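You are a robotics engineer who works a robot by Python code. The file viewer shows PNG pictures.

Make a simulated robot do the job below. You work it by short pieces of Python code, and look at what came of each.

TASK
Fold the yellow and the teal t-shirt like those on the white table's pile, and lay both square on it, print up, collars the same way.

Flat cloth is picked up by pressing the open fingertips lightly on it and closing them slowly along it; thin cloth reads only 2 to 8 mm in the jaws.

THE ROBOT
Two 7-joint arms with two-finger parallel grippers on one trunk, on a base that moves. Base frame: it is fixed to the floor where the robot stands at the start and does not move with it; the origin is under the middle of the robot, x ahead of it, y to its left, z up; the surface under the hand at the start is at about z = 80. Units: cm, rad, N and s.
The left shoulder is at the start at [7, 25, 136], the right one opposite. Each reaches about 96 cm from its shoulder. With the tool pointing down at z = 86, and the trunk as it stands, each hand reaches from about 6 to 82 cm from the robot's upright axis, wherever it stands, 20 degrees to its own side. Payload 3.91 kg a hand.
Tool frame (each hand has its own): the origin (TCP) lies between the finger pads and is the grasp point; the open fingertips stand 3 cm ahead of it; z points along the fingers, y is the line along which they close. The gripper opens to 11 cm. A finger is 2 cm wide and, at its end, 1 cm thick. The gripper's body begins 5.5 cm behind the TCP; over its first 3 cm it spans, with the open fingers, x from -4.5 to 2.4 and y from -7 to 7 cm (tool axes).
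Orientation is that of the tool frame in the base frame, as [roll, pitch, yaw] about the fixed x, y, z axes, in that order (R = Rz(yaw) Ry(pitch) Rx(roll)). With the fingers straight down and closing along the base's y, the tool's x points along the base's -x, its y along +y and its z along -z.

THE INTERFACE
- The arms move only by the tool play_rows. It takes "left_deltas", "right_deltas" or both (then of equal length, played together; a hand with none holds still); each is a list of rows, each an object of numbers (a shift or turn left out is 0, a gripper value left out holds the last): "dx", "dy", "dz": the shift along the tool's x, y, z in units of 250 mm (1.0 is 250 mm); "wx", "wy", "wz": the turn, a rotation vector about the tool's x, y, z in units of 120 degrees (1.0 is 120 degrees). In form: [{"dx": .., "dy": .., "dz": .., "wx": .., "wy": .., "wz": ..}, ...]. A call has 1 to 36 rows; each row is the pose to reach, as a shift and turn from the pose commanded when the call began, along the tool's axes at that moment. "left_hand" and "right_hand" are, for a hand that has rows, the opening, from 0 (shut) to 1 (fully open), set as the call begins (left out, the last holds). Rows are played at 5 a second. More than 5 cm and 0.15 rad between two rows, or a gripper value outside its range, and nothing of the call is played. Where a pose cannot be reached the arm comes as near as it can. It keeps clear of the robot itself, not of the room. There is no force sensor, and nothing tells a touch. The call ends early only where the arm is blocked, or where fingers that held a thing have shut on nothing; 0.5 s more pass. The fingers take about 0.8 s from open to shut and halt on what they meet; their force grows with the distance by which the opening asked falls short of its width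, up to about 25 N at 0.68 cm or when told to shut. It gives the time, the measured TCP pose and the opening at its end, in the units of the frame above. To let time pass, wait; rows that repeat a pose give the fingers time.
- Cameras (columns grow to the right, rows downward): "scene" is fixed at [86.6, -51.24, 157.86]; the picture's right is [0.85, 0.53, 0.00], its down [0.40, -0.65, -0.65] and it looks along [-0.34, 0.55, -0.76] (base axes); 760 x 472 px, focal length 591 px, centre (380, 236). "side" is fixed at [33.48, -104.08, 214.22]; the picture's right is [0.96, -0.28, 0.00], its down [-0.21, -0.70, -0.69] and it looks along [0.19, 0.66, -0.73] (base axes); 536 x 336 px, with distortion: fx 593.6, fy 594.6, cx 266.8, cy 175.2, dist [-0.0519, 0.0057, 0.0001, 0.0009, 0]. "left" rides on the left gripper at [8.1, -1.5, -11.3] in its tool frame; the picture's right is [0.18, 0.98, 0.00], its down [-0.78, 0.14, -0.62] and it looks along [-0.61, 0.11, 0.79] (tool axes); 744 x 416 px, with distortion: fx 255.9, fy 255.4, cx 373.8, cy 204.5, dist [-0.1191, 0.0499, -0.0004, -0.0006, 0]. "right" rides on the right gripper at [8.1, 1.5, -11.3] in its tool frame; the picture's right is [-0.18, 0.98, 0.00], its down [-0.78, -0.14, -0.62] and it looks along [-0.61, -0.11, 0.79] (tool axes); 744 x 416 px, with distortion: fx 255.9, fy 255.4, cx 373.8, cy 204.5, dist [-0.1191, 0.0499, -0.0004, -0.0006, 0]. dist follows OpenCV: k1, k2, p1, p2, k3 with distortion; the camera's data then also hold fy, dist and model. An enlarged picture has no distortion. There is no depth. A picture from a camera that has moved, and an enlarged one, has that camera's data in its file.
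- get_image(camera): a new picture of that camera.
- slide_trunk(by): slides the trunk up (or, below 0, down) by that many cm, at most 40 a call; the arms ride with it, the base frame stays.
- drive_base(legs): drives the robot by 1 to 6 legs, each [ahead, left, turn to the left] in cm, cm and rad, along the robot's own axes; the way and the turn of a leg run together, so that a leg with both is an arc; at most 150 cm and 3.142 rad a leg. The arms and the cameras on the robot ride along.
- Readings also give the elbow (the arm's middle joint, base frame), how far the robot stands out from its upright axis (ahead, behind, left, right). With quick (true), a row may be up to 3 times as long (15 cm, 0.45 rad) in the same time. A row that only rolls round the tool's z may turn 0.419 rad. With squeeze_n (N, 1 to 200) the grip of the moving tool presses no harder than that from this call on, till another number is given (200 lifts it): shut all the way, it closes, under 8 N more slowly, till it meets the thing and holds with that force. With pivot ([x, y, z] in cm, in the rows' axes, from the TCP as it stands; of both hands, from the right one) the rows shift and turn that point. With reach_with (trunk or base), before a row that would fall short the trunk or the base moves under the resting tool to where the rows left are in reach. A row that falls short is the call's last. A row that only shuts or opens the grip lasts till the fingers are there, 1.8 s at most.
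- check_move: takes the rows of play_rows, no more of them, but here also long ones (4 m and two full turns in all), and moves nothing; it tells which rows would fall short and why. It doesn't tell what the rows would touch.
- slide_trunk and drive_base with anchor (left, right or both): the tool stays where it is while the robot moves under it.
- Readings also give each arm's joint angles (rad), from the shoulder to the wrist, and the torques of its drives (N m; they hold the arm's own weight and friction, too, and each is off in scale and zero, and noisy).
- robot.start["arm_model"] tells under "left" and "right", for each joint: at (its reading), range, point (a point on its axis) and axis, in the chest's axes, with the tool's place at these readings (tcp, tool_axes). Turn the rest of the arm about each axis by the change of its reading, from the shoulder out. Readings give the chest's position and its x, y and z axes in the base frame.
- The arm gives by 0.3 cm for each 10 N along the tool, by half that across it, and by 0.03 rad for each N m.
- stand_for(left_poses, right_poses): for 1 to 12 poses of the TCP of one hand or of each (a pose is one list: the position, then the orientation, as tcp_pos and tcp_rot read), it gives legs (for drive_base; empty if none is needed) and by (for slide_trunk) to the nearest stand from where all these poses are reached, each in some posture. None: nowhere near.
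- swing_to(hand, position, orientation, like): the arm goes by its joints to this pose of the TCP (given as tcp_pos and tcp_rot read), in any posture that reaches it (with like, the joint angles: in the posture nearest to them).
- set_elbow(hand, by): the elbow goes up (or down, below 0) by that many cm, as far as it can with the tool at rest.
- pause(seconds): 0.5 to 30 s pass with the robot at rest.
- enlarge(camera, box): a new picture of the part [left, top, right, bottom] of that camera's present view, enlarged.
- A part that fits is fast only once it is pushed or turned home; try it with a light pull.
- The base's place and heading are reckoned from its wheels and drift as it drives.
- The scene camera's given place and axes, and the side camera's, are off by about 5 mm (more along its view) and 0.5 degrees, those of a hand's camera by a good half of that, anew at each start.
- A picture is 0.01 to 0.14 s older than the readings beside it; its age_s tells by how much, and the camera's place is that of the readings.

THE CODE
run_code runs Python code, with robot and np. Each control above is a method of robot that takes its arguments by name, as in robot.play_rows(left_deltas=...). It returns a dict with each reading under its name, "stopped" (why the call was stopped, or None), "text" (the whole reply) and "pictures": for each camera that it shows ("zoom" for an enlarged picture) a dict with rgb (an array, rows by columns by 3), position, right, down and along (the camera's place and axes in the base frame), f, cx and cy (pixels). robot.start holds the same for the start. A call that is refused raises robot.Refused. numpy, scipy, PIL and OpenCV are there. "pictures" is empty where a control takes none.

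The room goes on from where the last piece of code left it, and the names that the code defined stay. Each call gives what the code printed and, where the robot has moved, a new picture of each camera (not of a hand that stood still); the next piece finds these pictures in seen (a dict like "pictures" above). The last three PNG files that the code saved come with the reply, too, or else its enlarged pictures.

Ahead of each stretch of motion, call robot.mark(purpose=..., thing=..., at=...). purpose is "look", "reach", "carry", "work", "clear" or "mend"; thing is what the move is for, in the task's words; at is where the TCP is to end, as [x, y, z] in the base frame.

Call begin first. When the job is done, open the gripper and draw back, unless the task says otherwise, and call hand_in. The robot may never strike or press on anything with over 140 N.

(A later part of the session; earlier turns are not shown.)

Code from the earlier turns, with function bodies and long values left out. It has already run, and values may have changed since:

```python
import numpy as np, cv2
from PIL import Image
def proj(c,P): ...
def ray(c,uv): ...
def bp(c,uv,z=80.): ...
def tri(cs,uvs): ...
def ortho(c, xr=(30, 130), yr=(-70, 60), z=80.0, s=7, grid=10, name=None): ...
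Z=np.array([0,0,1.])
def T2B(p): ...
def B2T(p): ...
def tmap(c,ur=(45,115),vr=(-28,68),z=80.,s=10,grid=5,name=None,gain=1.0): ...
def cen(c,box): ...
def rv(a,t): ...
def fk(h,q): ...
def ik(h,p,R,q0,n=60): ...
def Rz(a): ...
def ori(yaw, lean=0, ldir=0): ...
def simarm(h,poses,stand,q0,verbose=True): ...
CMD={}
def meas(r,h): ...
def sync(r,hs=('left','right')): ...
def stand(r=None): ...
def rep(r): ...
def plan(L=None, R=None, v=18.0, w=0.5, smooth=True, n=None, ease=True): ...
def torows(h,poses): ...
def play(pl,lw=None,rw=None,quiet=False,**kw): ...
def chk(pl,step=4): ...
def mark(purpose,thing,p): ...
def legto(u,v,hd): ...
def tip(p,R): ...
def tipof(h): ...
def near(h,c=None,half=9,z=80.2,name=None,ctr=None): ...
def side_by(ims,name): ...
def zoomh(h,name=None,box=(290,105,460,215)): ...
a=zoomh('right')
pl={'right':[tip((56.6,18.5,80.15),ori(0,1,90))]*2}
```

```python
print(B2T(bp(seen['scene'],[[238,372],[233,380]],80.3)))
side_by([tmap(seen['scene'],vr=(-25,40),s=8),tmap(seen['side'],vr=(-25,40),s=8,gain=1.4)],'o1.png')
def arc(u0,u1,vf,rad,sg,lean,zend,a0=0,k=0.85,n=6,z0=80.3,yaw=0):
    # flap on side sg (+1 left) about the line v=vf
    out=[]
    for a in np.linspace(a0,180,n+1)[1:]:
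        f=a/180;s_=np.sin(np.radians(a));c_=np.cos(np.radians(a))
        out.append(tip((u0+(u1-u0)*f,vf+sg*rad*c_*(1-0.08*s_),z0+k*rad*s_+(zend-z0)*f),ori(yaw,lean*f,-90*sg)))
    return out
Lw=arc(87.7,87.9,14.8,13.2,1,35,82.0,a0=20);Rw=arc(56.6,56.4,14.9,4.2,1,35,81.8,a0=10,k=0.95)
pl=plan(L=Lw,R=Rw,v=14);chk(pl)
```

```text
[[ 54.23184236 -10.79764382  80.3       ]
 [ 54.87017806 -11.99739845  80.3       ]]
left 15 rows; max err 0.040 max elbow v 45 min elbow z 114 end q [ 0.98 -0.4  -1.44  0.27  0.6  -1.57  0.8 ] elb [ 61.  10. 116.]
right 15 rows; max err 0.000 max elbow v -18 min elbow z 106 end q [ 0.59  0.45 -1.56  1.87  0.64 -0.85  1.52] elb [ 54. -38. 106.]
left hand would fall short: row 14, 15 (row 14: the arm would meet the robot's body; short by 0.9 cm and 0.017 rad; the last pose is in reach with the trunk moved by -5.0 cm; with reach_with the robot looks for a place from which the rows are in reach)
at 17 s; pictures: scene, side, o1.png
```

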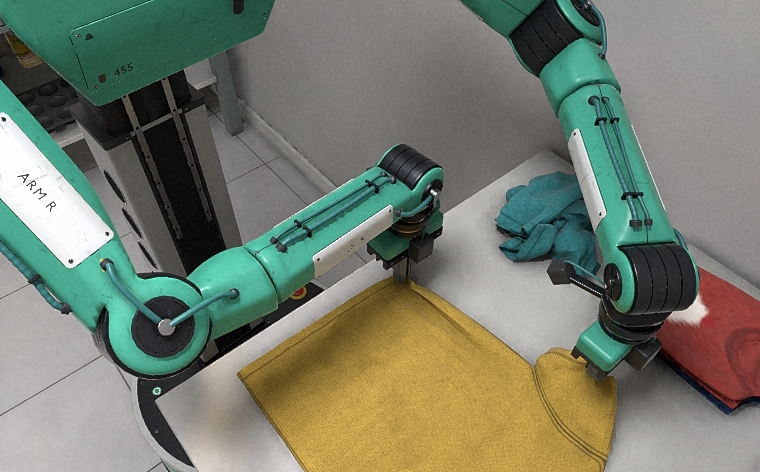

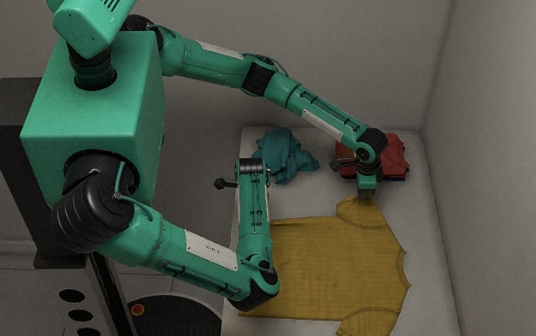

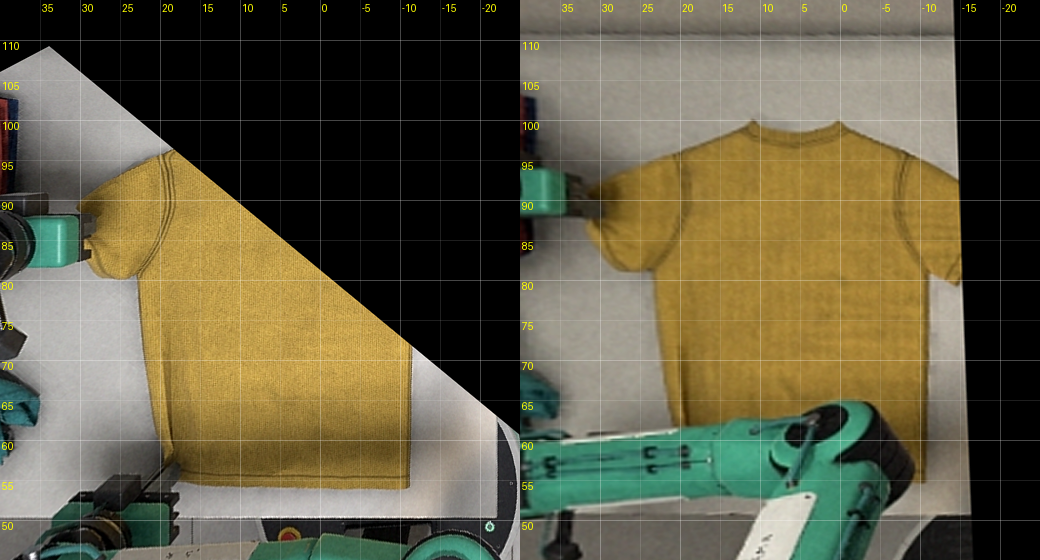

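```python
def arc(u0,u1,vf,rad,sg,lean,zend,a0=0,k=0.85,n=6,z0=80.3,yaw=0,ld=90):
    out=[]
    for a in np.linspace(a0,180,n+1)[1:]:
        f=a/180;s_=np.sin(np.radians(a));c_=np.cos(np.radians(a))
        out.append(tip((u0+(u1-u0)*f,vf+sg*rad*c_*(1-0.08*s_),z0+k*rad*s_+(zend-z0)*f),ori(yaw,lean*f,-ld*sg)))
    return out
Lw=arc(87.7,87.7,15.3,12.4,1,33,82.0,a0=20,ld=100,k=0.8);Rw=arc(56.6,56.4,15.5,3.7,1,35,81.9,a0=10,k=0.95)
pl=plan(L=Lw,R=Rw,v=12);chk(pl)
if 'every row' in robot.check_move(**{h+'_deltas':torows(h,x) for h,x in pl.items()})['text']:
    mark('work','yellow t-shirt',Lw[-1][0]);r=play(pl)
    side_by([tmap(r['pictures']['scene'],vr=(-25,40),s=8),tmap(r['pictures']['side'],vr=(-25,40),s=8,gain=1.4)],'o1.png')
```

```text
left 16 rows; max err 0.000 max elbow v 45 min elbow z 114 end q [ 0.96 -0.25 -1.49  0.58  0.6  -1.6   0.92] elb [ 62.  16. 114.]
right 16 rows; max err 0.000 max elbow v -18 min elbow z 105 end q [ 0.6   0.42 -1.56  1.86  0.63 -0.86  1.53] elb [ 54. -37. 105.]
every row is in reach
t 21.3 stopped None stand [ 24.4   0.2   3.2 136. ]
  left [87.28  1.4  84.67] d [-0.14  0.11  0.15] rot err 0.005 w 0.21 elb [ 62.  17. 114.] q [ 0.95 -0.22 -1.46  0.66  0.57 -1.63  0.93] tq [36.7 -8.4  2.   4.1 -0.5 -0.5  0. ]
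  right [56.34 10.18 84.44] d [-0.06  0.1   0.08] rot err 0.001 w 0.32 elb [ 54. -37. 105.] q [ 0.59  0.41 -1.55  1.87  0.61 -0.88  1.54] tq [13.8 -1.1  5.7  7.6  0.1  0.6  0. ]
Traceback (most recent call last):
  File "code18", line 12, in <module>
    side_by([tmap(r['pictures']['scene'],vr=(-25,40),s=8),tmap(r['pictures']['side'],vr=(-25,40),s=8,gain=1.4)],'o1.png')
                  ~~~~~~~~~~~~~^^^^^^^^^
KeyError: 'scene'
at 21 s; pictures: scene, right, left, side
```

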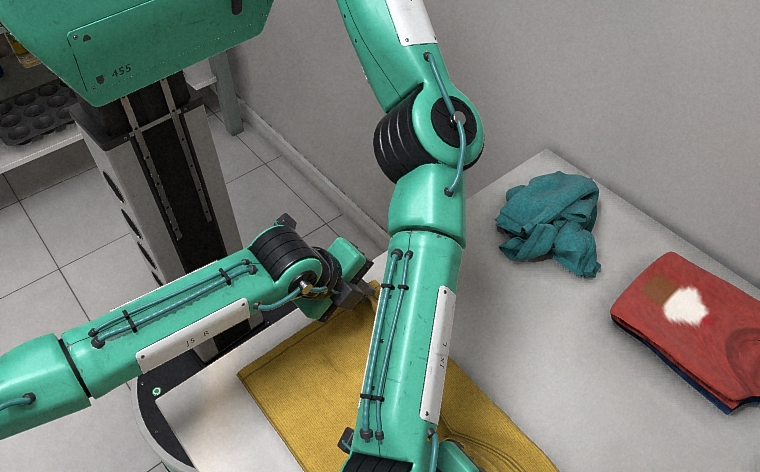

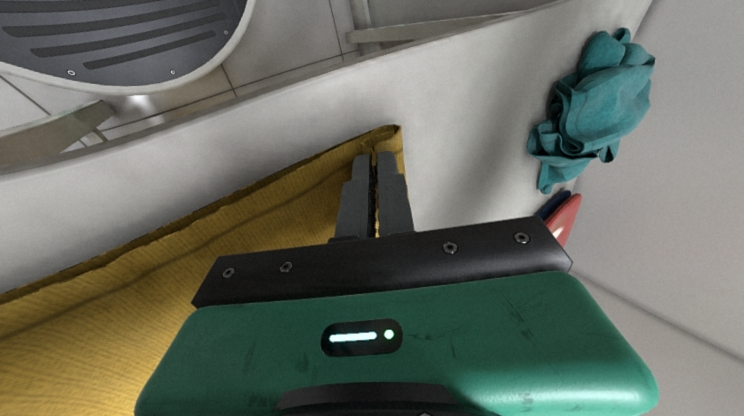

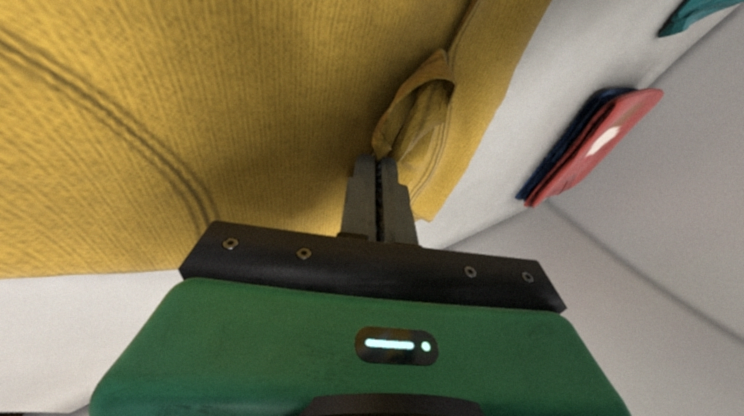

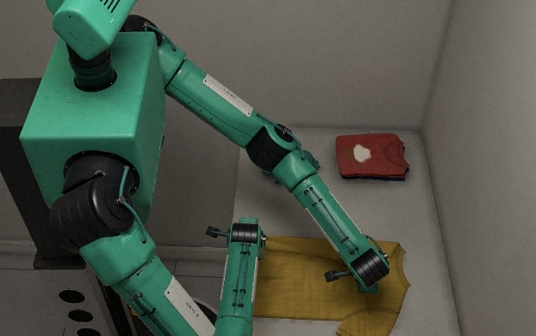

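```python
def pic(c):return robot.get_image(camera=c)['pictures'][c]
def zm(c,box):return robot.enlarge(camera=c,box=list(box))['pictures']['zoom']
def maps(name='o1.png',vr=(-25,40),ur=(45,112),s=9,z=80.6):
    side_by([tmap(pic('scene'),ur=ur,vr=vr,s=s,z=z),tmap(pic('side'),ur=ur,vr=vr,s=s,gain=1.4,z=z)],name)
maps()
side_by([near('right',seen['right'],z=80.8),near('left',seen['left'],z=80.8,half=15)],'o2.png')
side_by([zoomh('left',box=(330,20,560,230)),zoomh('right')],'o3.png')
```

```text
at 22 s; pictures: o1.png, o2.png, o3.png
```

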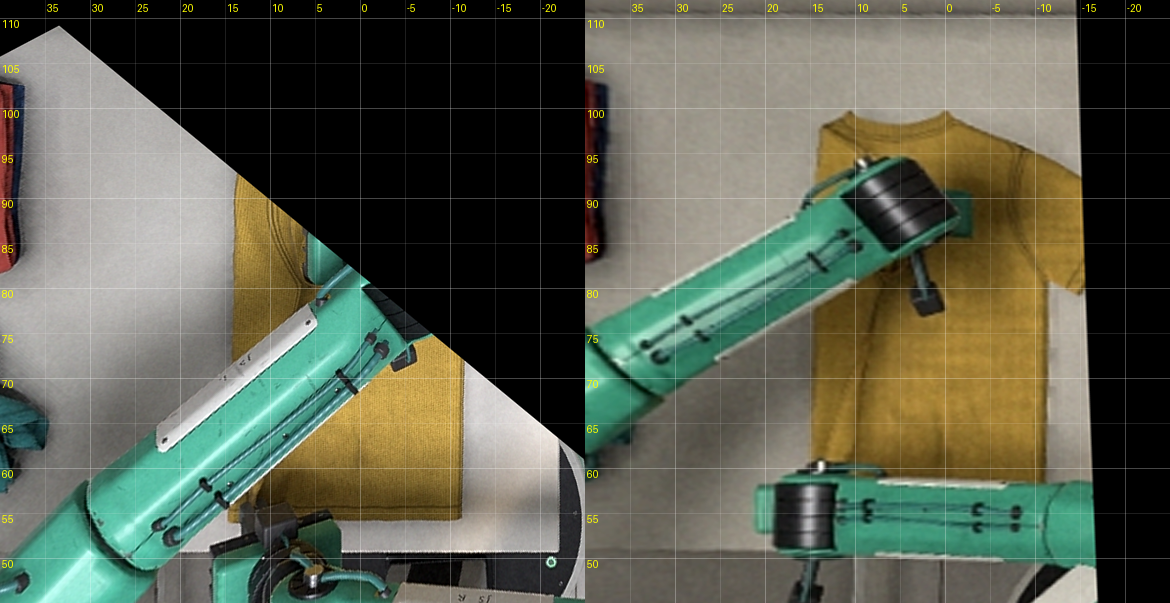

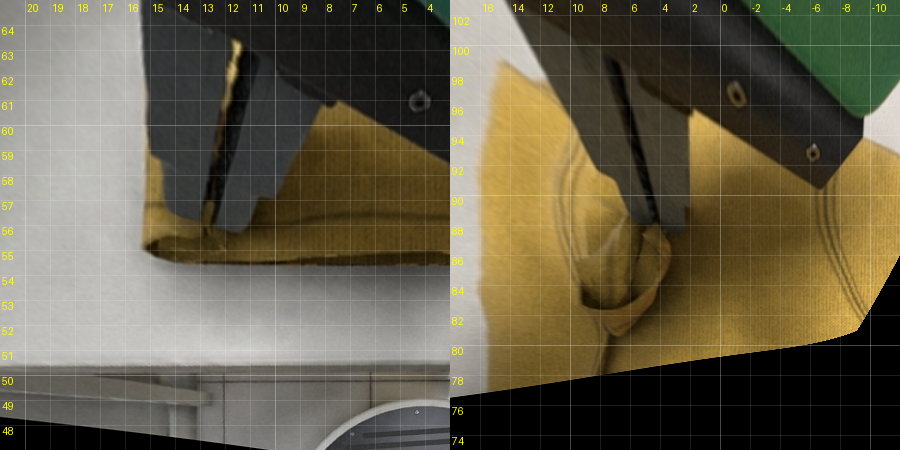

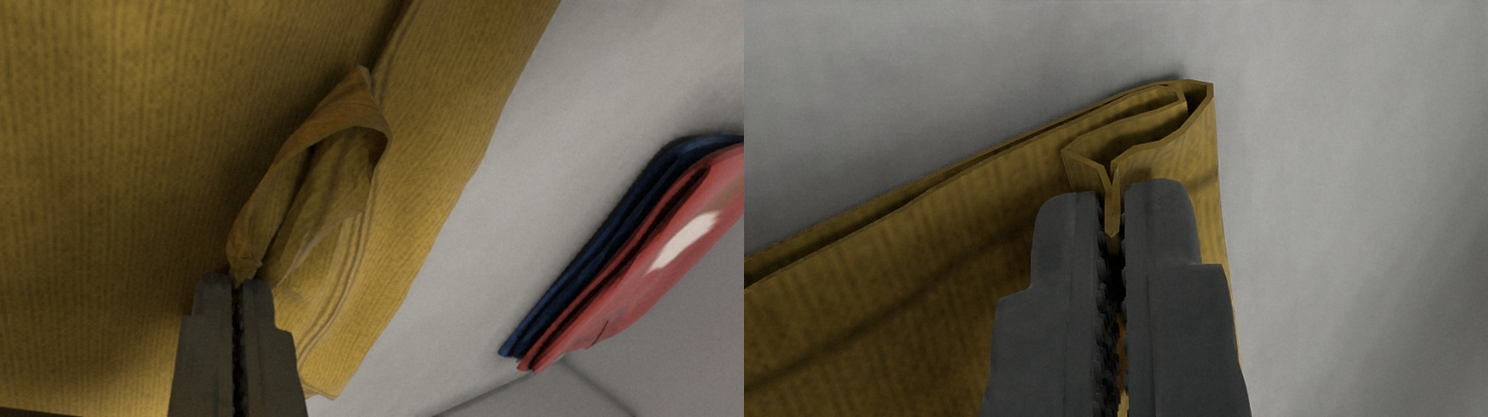

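```python
mark('clear','yellow t-shirt',(86,-1,90))
pl=plan(L=[tip((87.7,2.3,82.0),ori(0,33,-100)),tip((87.5,-0.3,82.6),ori(0,26,-105)),tip((84,-0.5,89),ori(0,12,-110))],
        R=[tip((56.4,11.3,82.0),ori(0,35,-90)),tip((56.4,8.3,82.5),ori(0,33,-90)),tip((57,0,89),ori(0,15,-90))],v=9)
pl={h:[CMD[h]]+x for h,x in pl.items()}
chk(pl)
r=play(pl,lw=2.0,rw=2.0)
maps()
```

```text
left 11 rows; max err 0.000 max elbow v 26 min elbow z 113 end q [ 0.93  0.02 -1.28  1.19  0.72 -1.68  1.02] elb [ 62.  26. 113.]
right 11 rows; max err 0.000 max elbow v -37 min elbow z 105 end q [ 0.76  0.57 -1.55  2.15  0.76 -1.33  1.62] elb [ 57. -43. 111.]
every row is in reach
t 29.2 stopped None stand [2.44e+01 1.00e-01 3.20e+00 1.36e+02]
  left [83.54 -1.04 92.07] d [-0.24  0.05  0.14] rot err 0.004 w 2.01 elb [ 62.  27. 113.] q [ 0.94  0.03 -1.3   1.22  0.73 -1.69  1.04] tq [35.2 -6.   3.7  5.6 -0.4 -0.3 -0. ]
  right [56.94 -0.62 92.06] d [-0.06  0.16  0.16] rot err 0.004 w 2.03 elb [ 58. -43. 111.] q [ 0.77  0.56 -1.56  2.16  0.75 -1.34  1.65] tq [14.8  1.8  5.7  6.5  0.   0.2  0. ]
at 29 s; pictures: scene, right, left, side, o1.png
```

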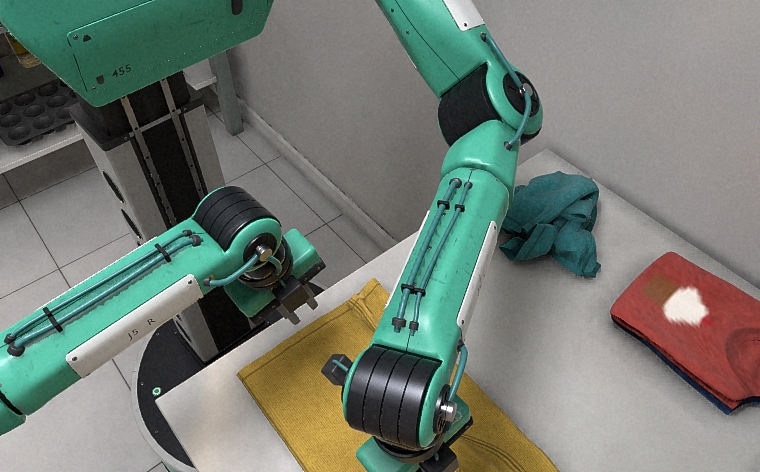

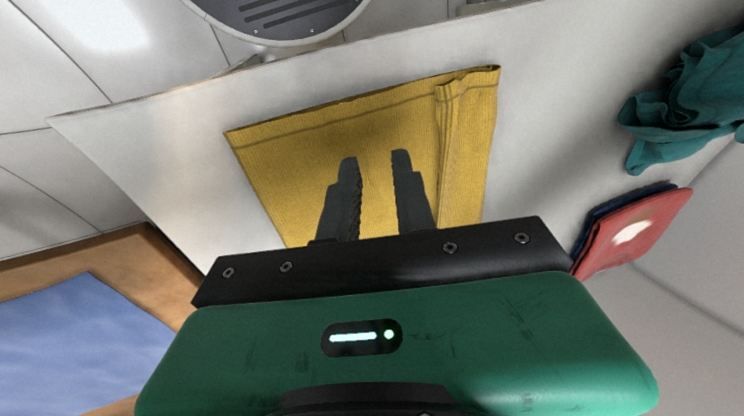

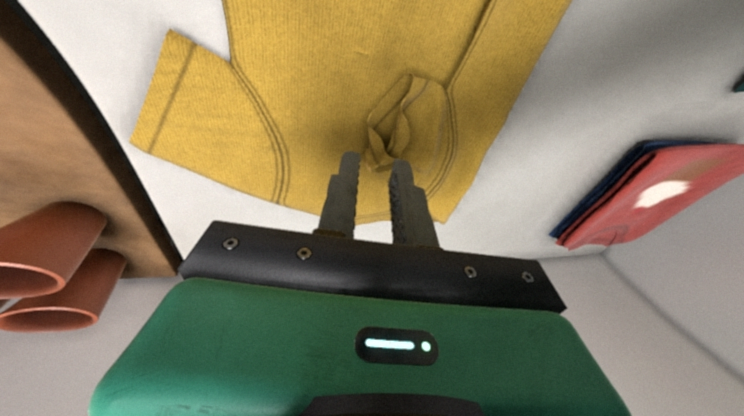

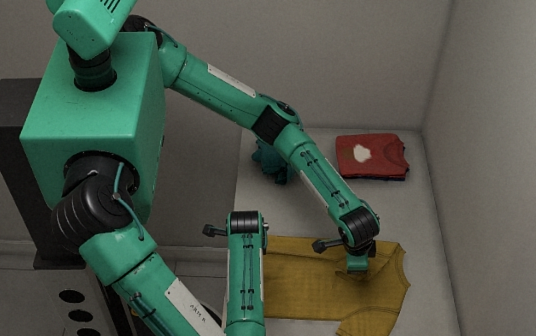

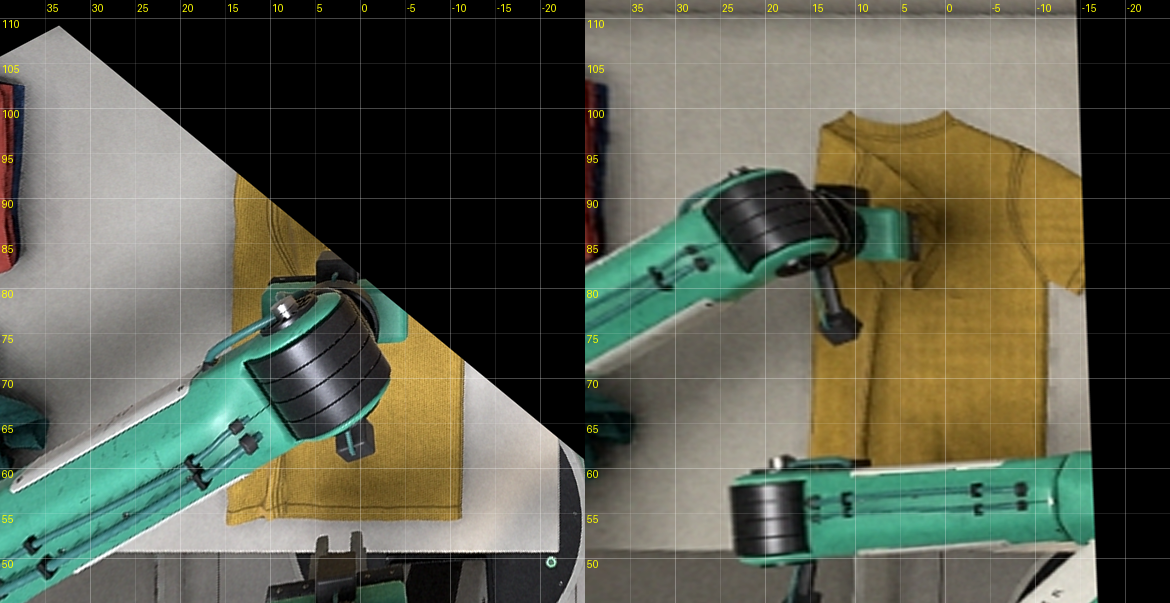

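```python
S3=seen
zl=zm('left',(300,40,520,230));Image.fromarray(zl['rgb']).save('o1.png')
side_by([tmap(S3['left'],ur=(70,104),vr=(-24,20),z=80.5,s=16,grid=2),tmap(S3['right'],ur=(48,82),vr=(-24,20),z=80.5,s=16,grid=2)],'o2.png')
zr=zm('right',(400,50,530,150));Image.fromarray(zr['rgb']).save('o3.png')
```

```text
at 29 s; pictures: o1.png, o2.png, o3.png
```

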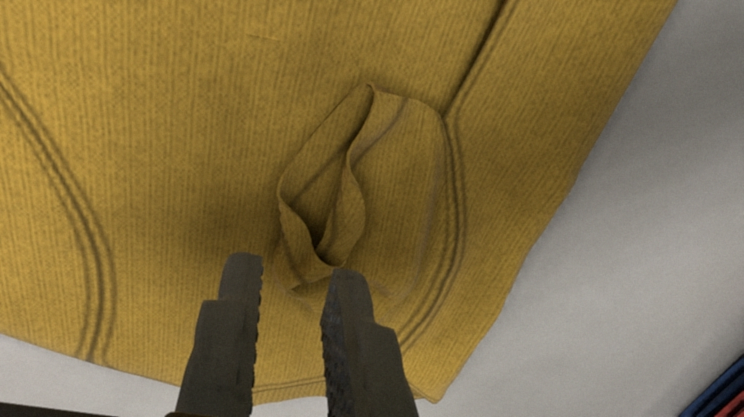

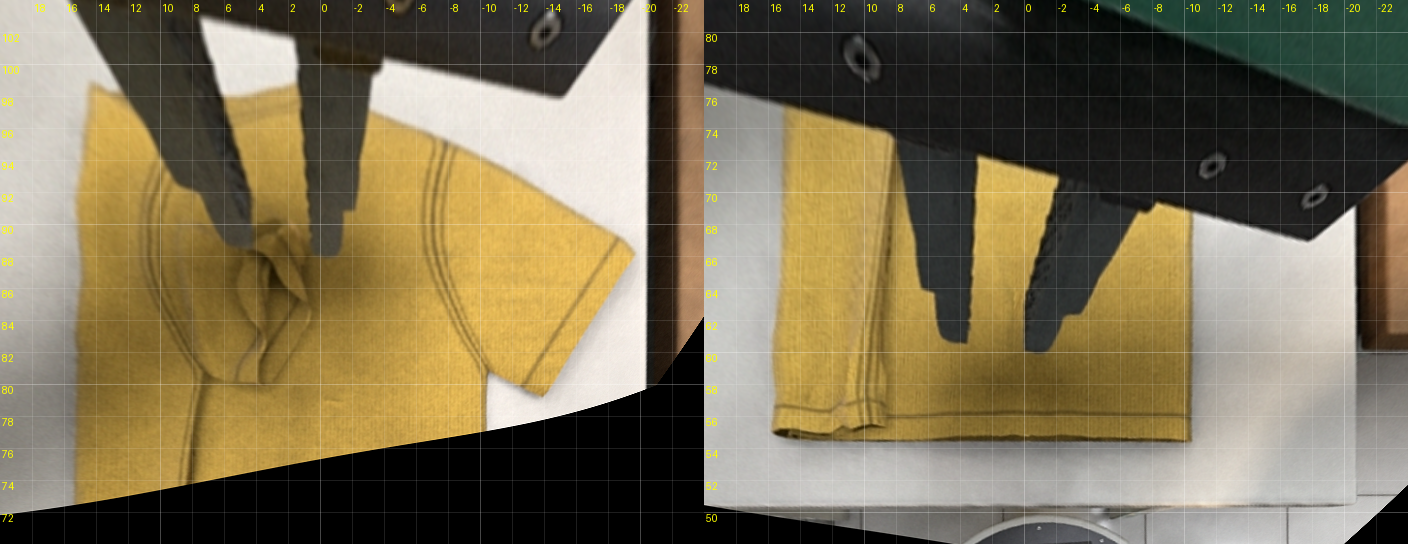

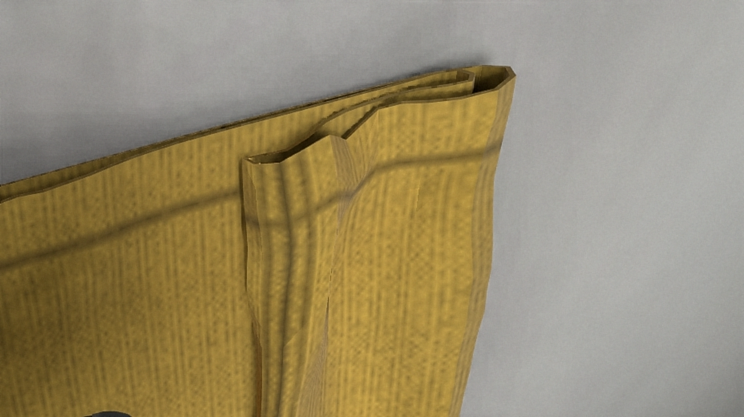

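```python
zs=zm('side',(320,235,420,305));Image.fromarray(np.clip(zs['rgb']*1.6,0,255).astype(np.uint8)).save('o1.png')
for uv in ([282,180],[347,155],[335,268],[292,290],[370,84]):
    print(uv,[np.round(B2T(bp(zl,[uv],z))[0],1).tolist() for z in (81,82.5)],[np.round(proj(zs,bp(zl,[uv],z))[0]).tolist() for z in (81,82.5)])
```

```text
[282, 180] [[84.0, 0.7, 81.0], [83.4, 0.3, 82.5]] [[177.0, 210.0], [169.0, 201.0]]
[347, 155] [[82.6, 3.3, 81.0], [82.1, 2.7, 82.5]] [[150.0, 171.0], [143.0, 164.0]]
[335, 268] [[88.2, 4.2, 81.0], [87.3, 3.5, 82.5]] [[248.0, 161.0], [235.0, 155.0]]
[292, 290] [[89.7, 2.2, 81.0], [88.6, 1.7, 82.5]] [[276.0, 191.0], [262.0, 182.0]]
[370, 84] [[79.8, 3.5, 81.0], [79.5, 2.9, 82.5]] [[100.0, 167.0], [97.0, 160.0]]
at 29 s; pictures: o1.png
```

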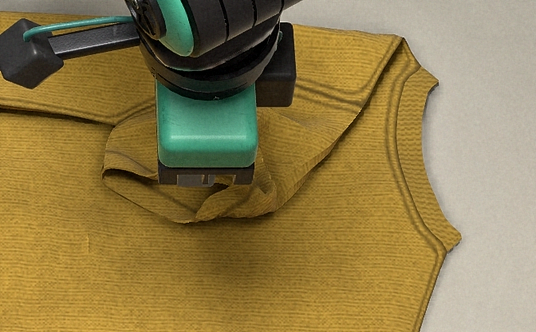

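```python
Lw=[tip((80,3,90),ori(0,4,-90)),tip((68,1,90),ori(0)),tip((58,-6.5,86.5),ori(0)),tip((56.0,-9.0,82.5),ori(0))]
Rw=[tip((59,-15,90),ori(-5,5,-90)),tip((71,-24,90),ori(-15)),tip((83,-20,86.5),ori(-27)),tip((86.15,-17.1,82.5),ori(-32))]
pl=plan(L=Lw,R=Rw,v=22);chk(pl)
mark('reach','yellow t-shirt',Rw[-1][0]);r=play(pl,lw=3.6,rw=3.4)
side_by([near('left',z=80.3),near('right',z=80.3)],'o1.png')
```

```text
left 15 rows; max err 0.000 max elbow v 35 min elbow z 102 end q [ 0.55  0.07 -1.46  1.71  0.56 -1.68  1.46] elb [ 51.  28. 102.]
right 15 rows; max err 0.000 max elbow v -43 min elbow z 111 end q [ 0.95  0.57 -1.43  1.34  1.1  -1.27  1.42] elb [ 62. -43. 116.]
every row is in reach
t 32.6 stopped None stand [2.440e+01 1.000e-01 3.200e+00 1.361e+02]
  left [55.82 -8.98 85.61] d [-0.18  0.02  0.11] rot err 0.005 w 3.61 elb [ 51.  28. 102.] q [ 0.55  0.08 -1.47  1.72  0.56 -1.69  1.46] tq [20.  -7.7  3.2  7.4  0.1 -0.  -0. ]
  right [ 86.05 -17.02  85.56] d [-0.1   0.08  0.06] rot err 0.006 w 3.44 elb [ 62. -43. 116.] q [ 0.95  0.58 -1.42  1.37  1.1  -1.27  1.44] tq [23.5  4.1  8.3  3.6 -0.   0.1  0. ]
at 33 s; pictures: scene, right, left, side, o1.png
```

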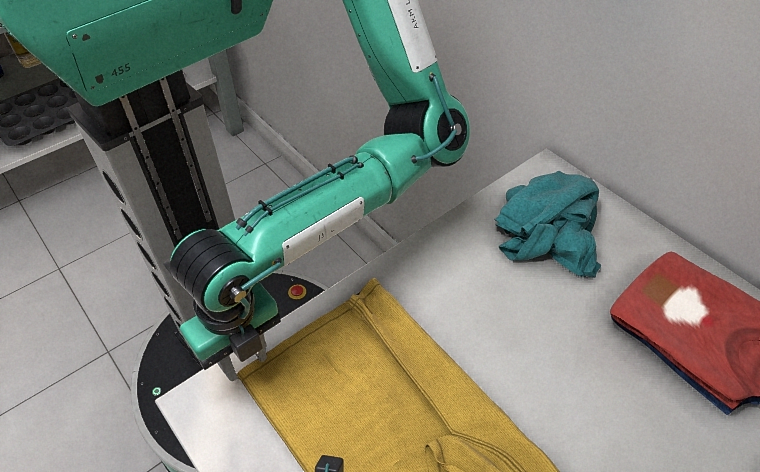

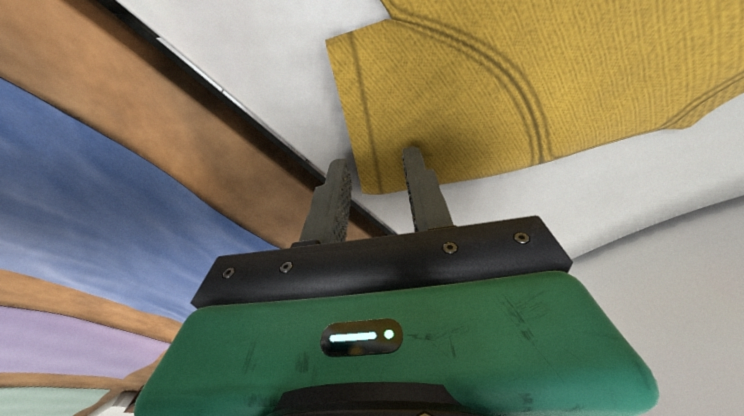

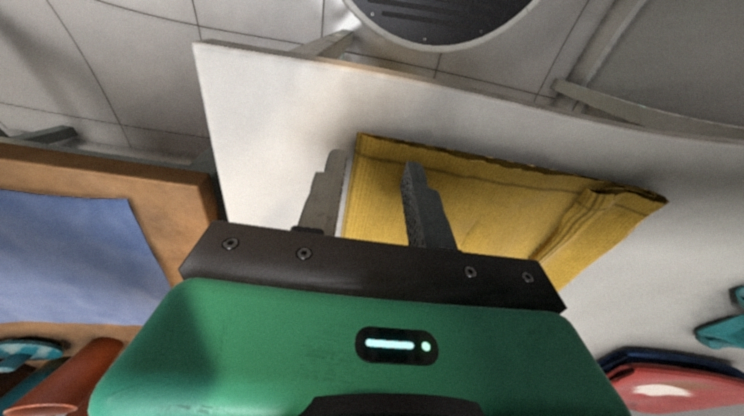

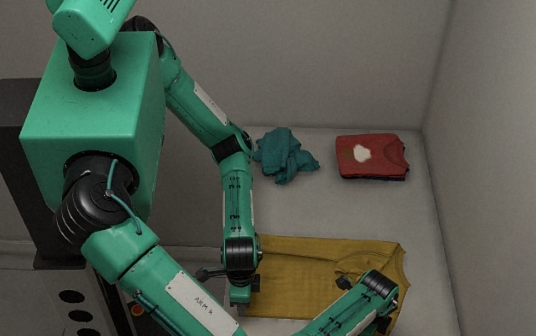

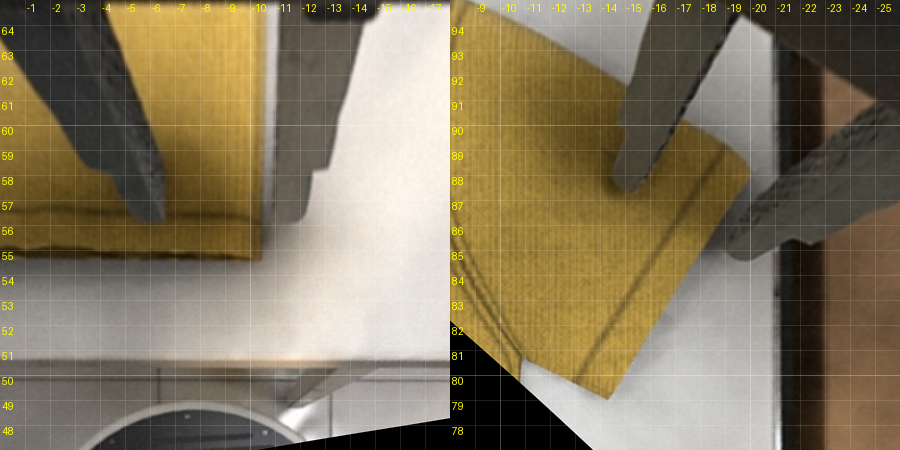

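```python
nC=np.array([0.53,0.85,0])
gL=np.array([56.25,-8.9,79.95]);gR=np.array([86.0,-17.4,80.05])
mark('reach','yellow t-shirt',gR+3*Z)
r=play(plan(L=[tip(gL,ori(0,1.5,-90))],R=[tip(gR,ori(-32,1.5,-122))],n=4))
side_by([zoomh('left'),zoomh('right')],'o1.png')
```

```text
t 33.9 stopped None stand [2.44e+01 1.00e-01 3.20e+00 1.36e+02]
  left [56.06 -8.97 83.15] d [-0.19  0.01  0.2 ] rot err 0.004 w 3.61 elb [ 51.  27. 102.] q [ 0.55  0.06 -1.5   1.65  0.55 -1.65  1.46] tq [19.3 -8.   3.1  7.9 -0.2  0.1  0. ]
  right [ 85.86 -17.36  83.28] d [-0.1   0.11  0.23] rot err 0.003 w 3.44 elb [ 61. -43. 115.] q [ 0.92  0.57 -1.42  1.33  1.08 -1.22  1.41] tq [22.3  3.4  7.4  3.   0.1  0.   0. ]
at 34 s; pictures: scene, right, left, side, o1.png
```

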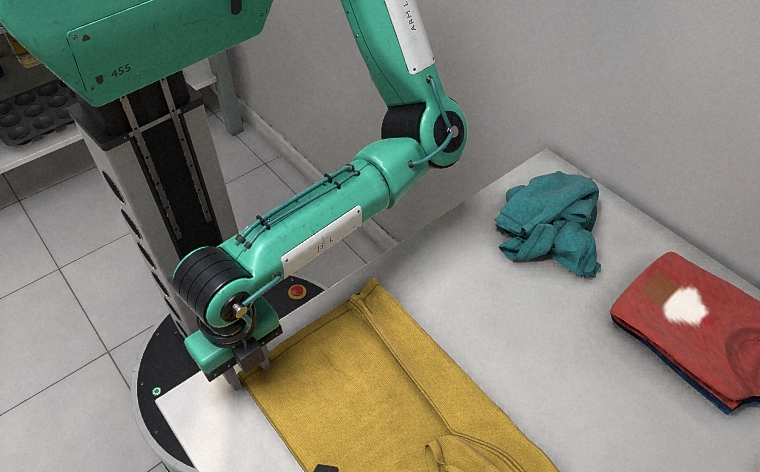

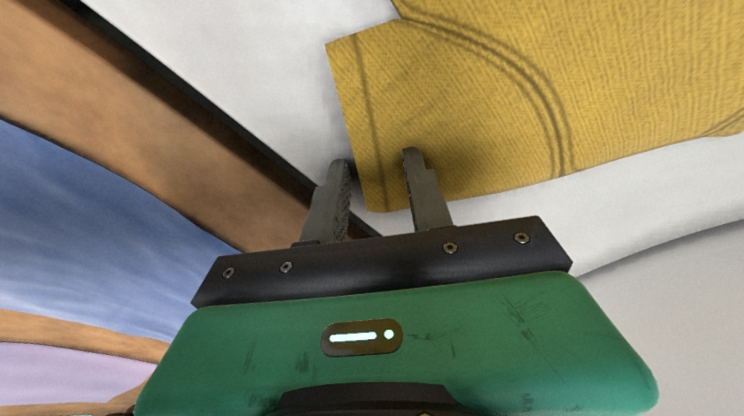

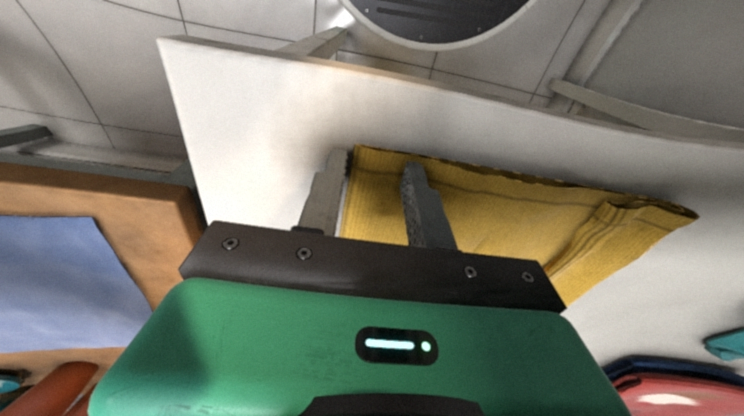

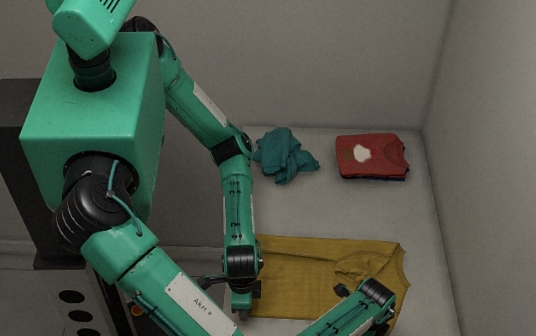

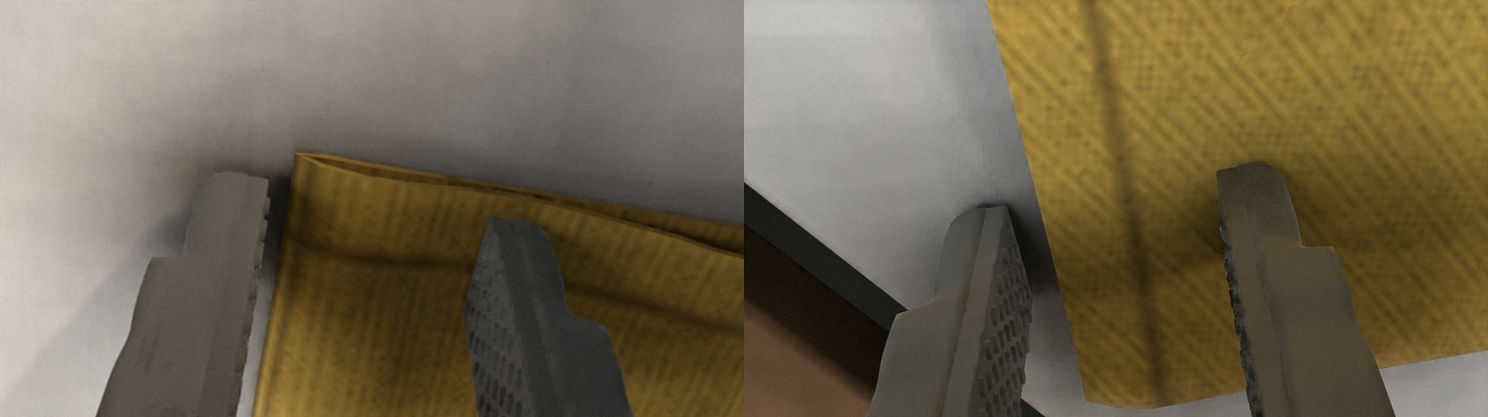

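```python
mark('work','yellow t-shirt',gR+3*Z+1.4*nC)
pl=plan(L=[tip(gL+[0,1.5,-0.12],ori(0,1,-90))],R=[tip(gR+1.4*nC+[0,0,-0.08],ori(-32,1,-122))],n=6,ease=False)
pl={h:x+[x[-1]]*3 for h,x in pl.items()}
r=play(pl,lw=0,rw=0,squeeze_n=7.8)
side_by([zoomh('left'),zoomh('right')],'o1.png')
```

```text
t 37.0 stopped None stand [2.43e+01 1.00e-01 3.20e+00 1.36e+02]
  left [56.1  -7.46 82.99] d [-0.15 -0.    0.16] rot err 0.004 w 0.0 elb [ 50.  29. 102.] q [ 0.55  0.1  -1.49  1.68  0.55 -1.64  1.45] tq [19.2 -6.8  2.8  6.4 -0.2  0.1 -0.1]
  right [ 86.63 -16.14  83.27] d [-0.09  0.12  0.3 ] rot err 0.008 w 0.44 elb [ 62. -41. 115.] q [ 0.92  0.54 -1.41  1.3   1.08 -1.23  1.41] tq [20.7  3.1  6.2  2.8  0.2  0.1  0. ]
at 37 s; pictures: scene, right, left, side, o1.png
```

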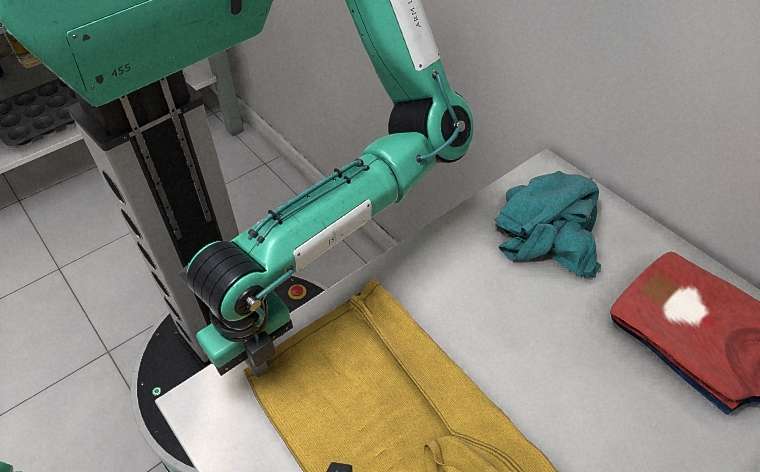

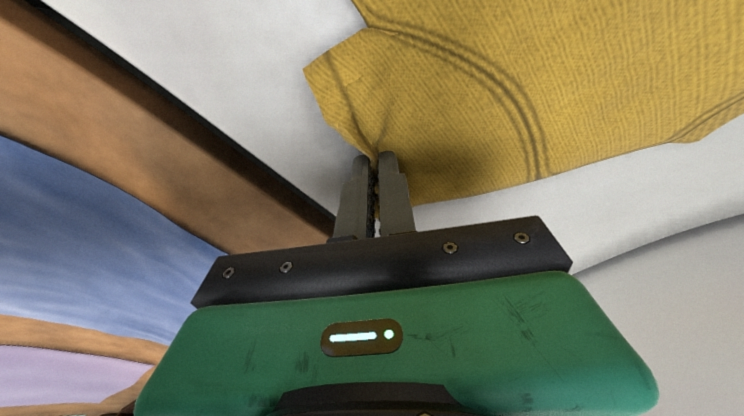

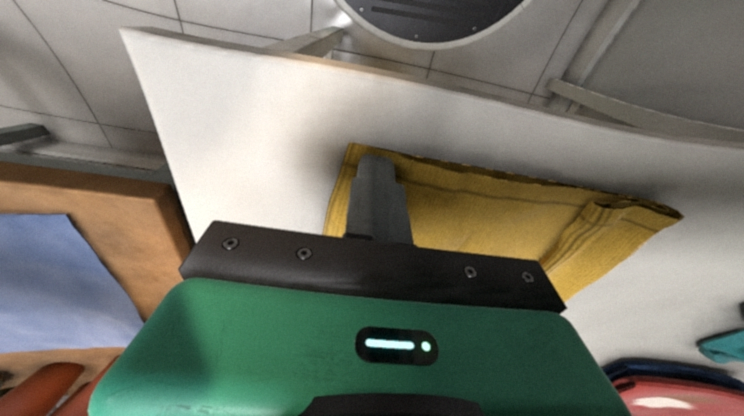

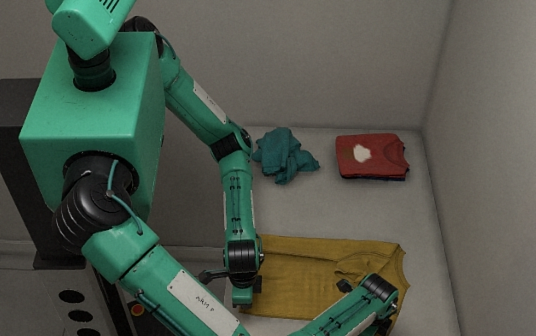

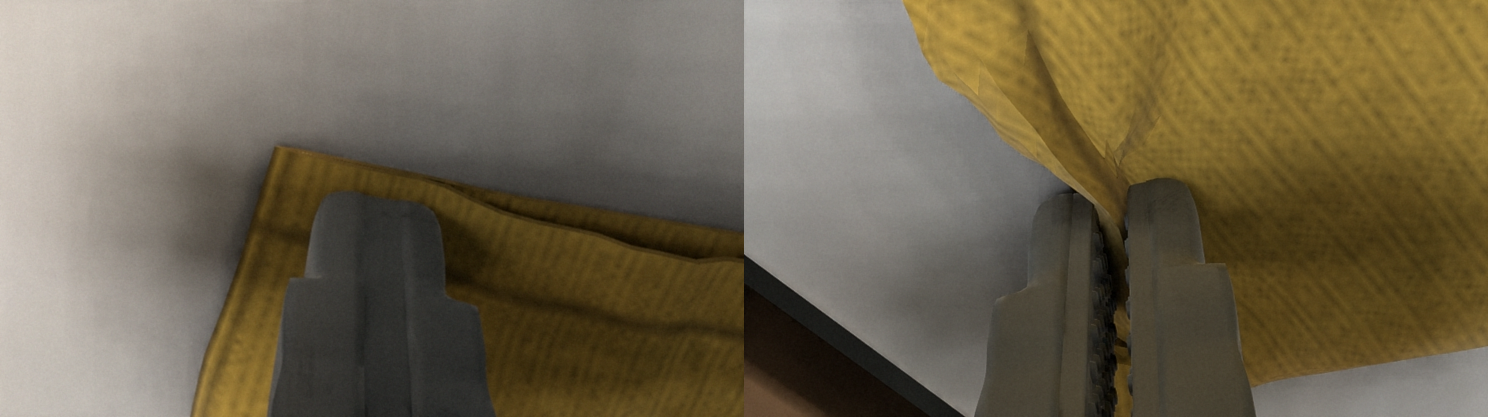

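```python
print(B2T(bp(seen['left'],[[352,143],[345,160],[335,190]],80.1)))
gL=np.array([56.2,-8.25,79.55])
mark('mend','yellow t-shirt',gL+3*Z)
r=play(plan(L=[tip((56.2,-7.6,81.3),ori(0,1,-90))],n=2),quiet=True)
r=play(plan(L=[tip((56.2,-8.25,81.2),ori(0,2,-90)),tip(gL,ori(0,2,-90))],n=5),lw=4.0)
zoomh('left','o1.png')
```

```text
[[54.66466756 -9.07898131 80.1       ]
 [55.87597121 -9.35673597 80.1       ]
 [58.26278919 -9.76134758 80.1       ]]
t 39.1 stopped None stand [2.43e+01 1.00e-01 3.20e+00 1.36e+02]
  left [56.07 -8.35 82.9 ] d [-0.13 -0.    0.35] rot err 0.007 w 4.01 elb [ 50.  28. 102.] q [ 0.55  0.08 -1.49  1.66  0.55 -1.65  1.45] tq [16.  -5.9  2.4  6.2 -0.1  0.1  0. ]
  right [ 86.61 -16.13  83.27] d [-0.1   0.12  0.3 ] rot err 0.008 w 0.44 elb [ 62. -41. 115.] q [ 0.92  0.54 -1.41  1.3   1.08 -1.23  1.41] tq [20.7  2.4  6.2  3.   0.2  0.  -0. ]
at 39 s; pictures: scene, left, side, o1.png
```

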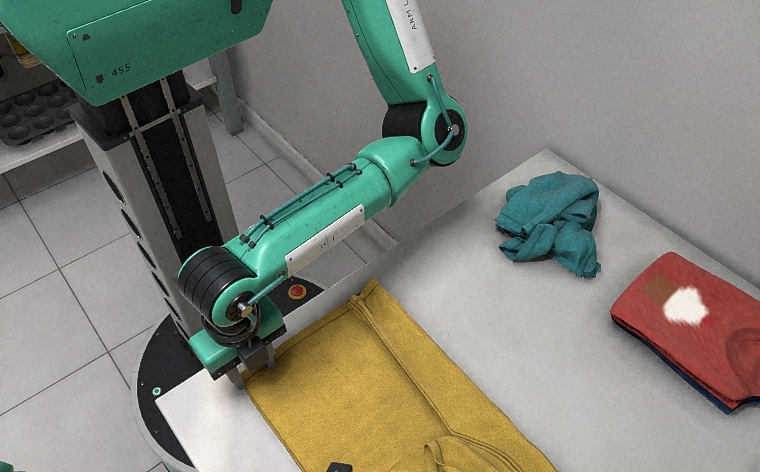

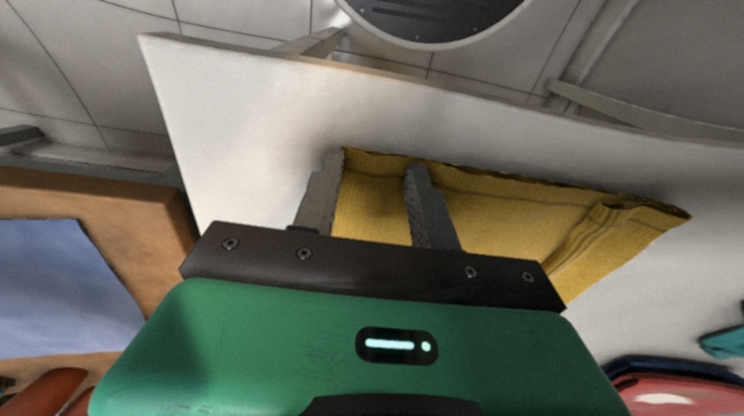

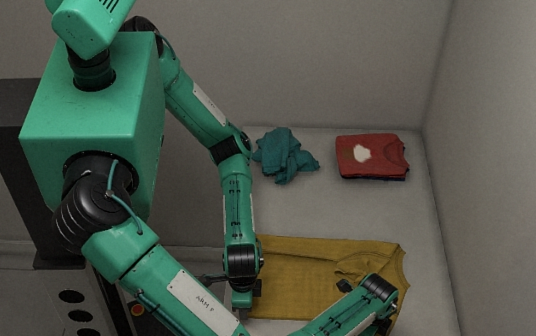

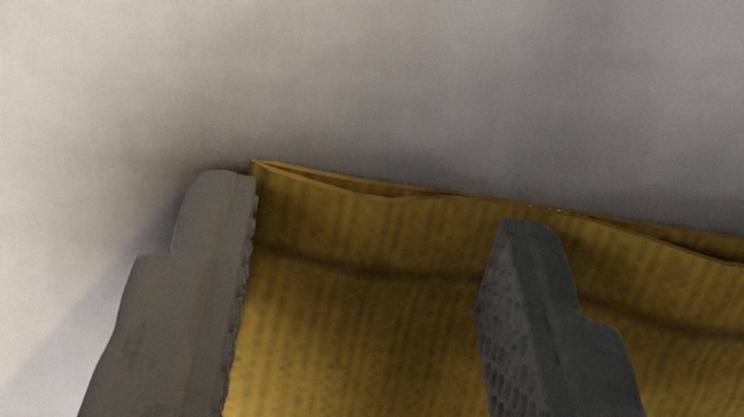

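```python
pl=plan(L=[tip(gL+[0,1.5,-0.03],ori(0,1.5,-90))],n=6,ease=False)
pl={h:x+[x[-1]]*2 for h,x in pl.items()}
r=play(pl,lw=0,squeeze_n=12)
zoomh('left','o1.png')
```

```text
t 41.1 stopped None stand [2.43e+01 1.00e-01 3.20e+00 1.36e+02]
  left [56.11 -6.88 82.92] d [-0.09 -0.06  0.4 ] rot err 0.002 w 0.44 elb [ 50.  29. 102.] q [ 0.54  0.11 -1.48  1.69  0.55 -1.65  1.44] tq [17.7 -4.   1.7  5.8 -0.1  0.1 -0.1]
  right [ 86.62 -16.14  83.27] d [-0.1   0.11  0.3 ] rot err 0.008 w 0.44 elb [ 62. -41. 115.] q [ 0.92  0.54 -1.41  1.3   1.08 -1.23  1.41] tq [20.8  2.7  6.2  2.9  0.2  0.  -0. ]
at 41 s; pictures: scene, left, side, o1.png
```

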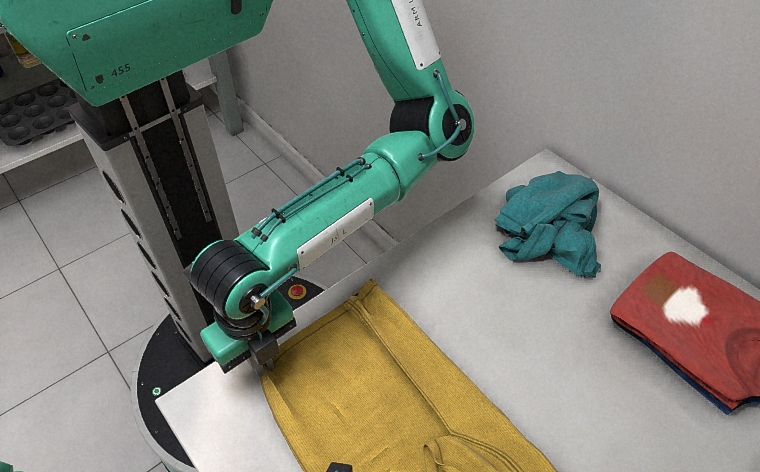

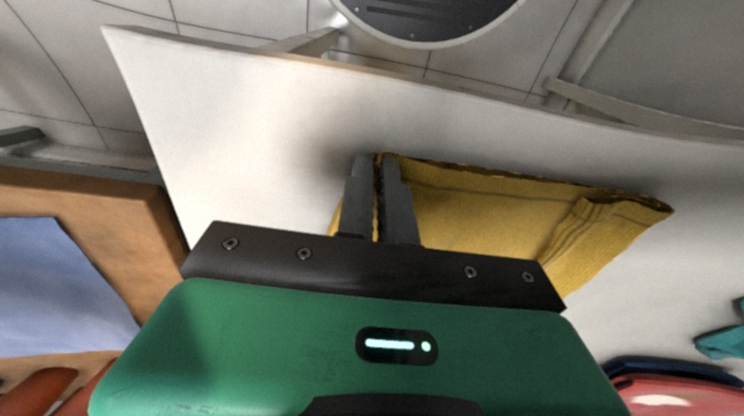

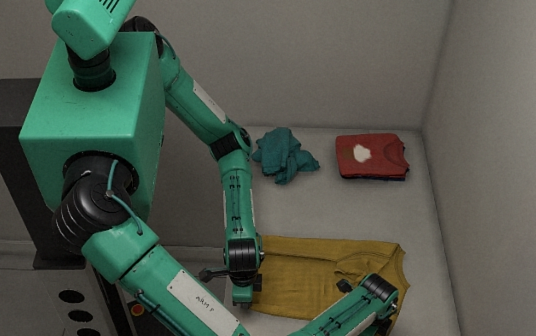

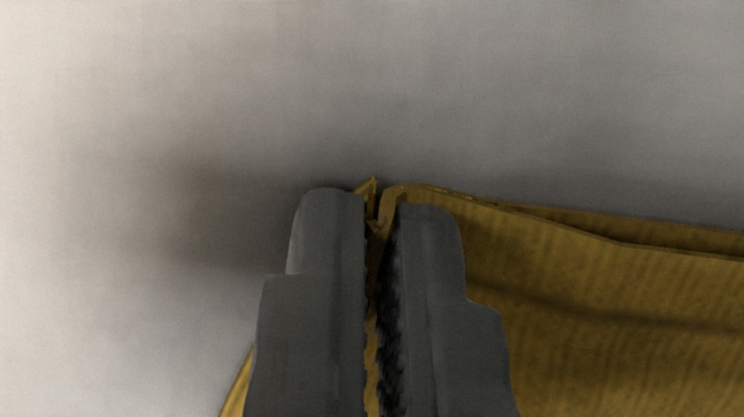

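```python
def arc2(u0,u1,vf,rad,sg,lean,zend,y0,y1,k=0.85,n=7,z0=80.3):
    out=[]
    for a in np.linspace(0,180,n+1)[1:]:
        f=a/180;s_=np.sin(np.radians(a));c_=np.cos(np.radians(a));y=y0+(y1-y0)*f
        out.append(tip((u0+(u1-u0)*f,vf+sg*rad*c_*(1-0.08*s_),z0+k*rad*s_+(zend-z0)*f),ori(y,lean*f,y-90*sg)))
    return out
Lw=arc2(56.2,56.2,-2.85,3.8,-1,35,81.6,0,0,k=0.95,z0=80.0);Rw=arc2(86.7,86.8,-2.85,12.6,-1,28,82.6,-32,28,k=0.8)
pl=plan(L=Lw,R=Rw,v=13);chk(pl)
def ok(pl):
    N=len(next(iter(pl.values())));idx=sorted(set(np.linspace(0,N-1,min(N,36)).round().astype(int)))
    return 'every row' in robot.check_move(**{h+'_deltas':torows(h,[x[i] for i in idx]) for h,x in pl.items()})['text']
if ok(pl):
    mark('work','yellow t-shirt',Rw[-1][0]);r=play(pl,squeeze_n=20);maps()
```

```text
left 17 rows; max err 0.000 max elbow v 47 min elbow z 102 end q [ 0.39  0.6  -1.3   1.94  0.81 -0.92  1.1 ] elb [ 42.  47. 105.]
right 17 rows; max err 0.000 max elbow v -10 min elbow z 115 end q [ 1.07 -0.27 -1.8   0.65  0.93 -1.45  0.71] elb [ 65. -10. 118.]
every row is in reach
t 45.8 stopped None stand [ 24.4   0.4   3.2 136. ]
  left [56.06  2.71 84.14] d [-0.14  0.04  0.08] rot err 0.005 w 0.4 elb [ 42.  47. 105.] q [ 0.4   0.61 -1.31  1.96  0.79 -0.91  1.12] tq [15.6  2.4  2.   7.7  0.3  0.7  0. ]
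  right [86.05 11.07 85.45] d [-0.09  0.08  0.2 ] rot err 0.004 w 0.32 elb [ 65. -11. 118.] q [ 1.08 -0.24 -1.79  0.72  0.92 -1.47  0.74] tq [25.5 -6.4  5.5  1.1 -0.2 -0.4 -0.1]
at 46 s; pictures: scene, right, left, side, o1.png
```

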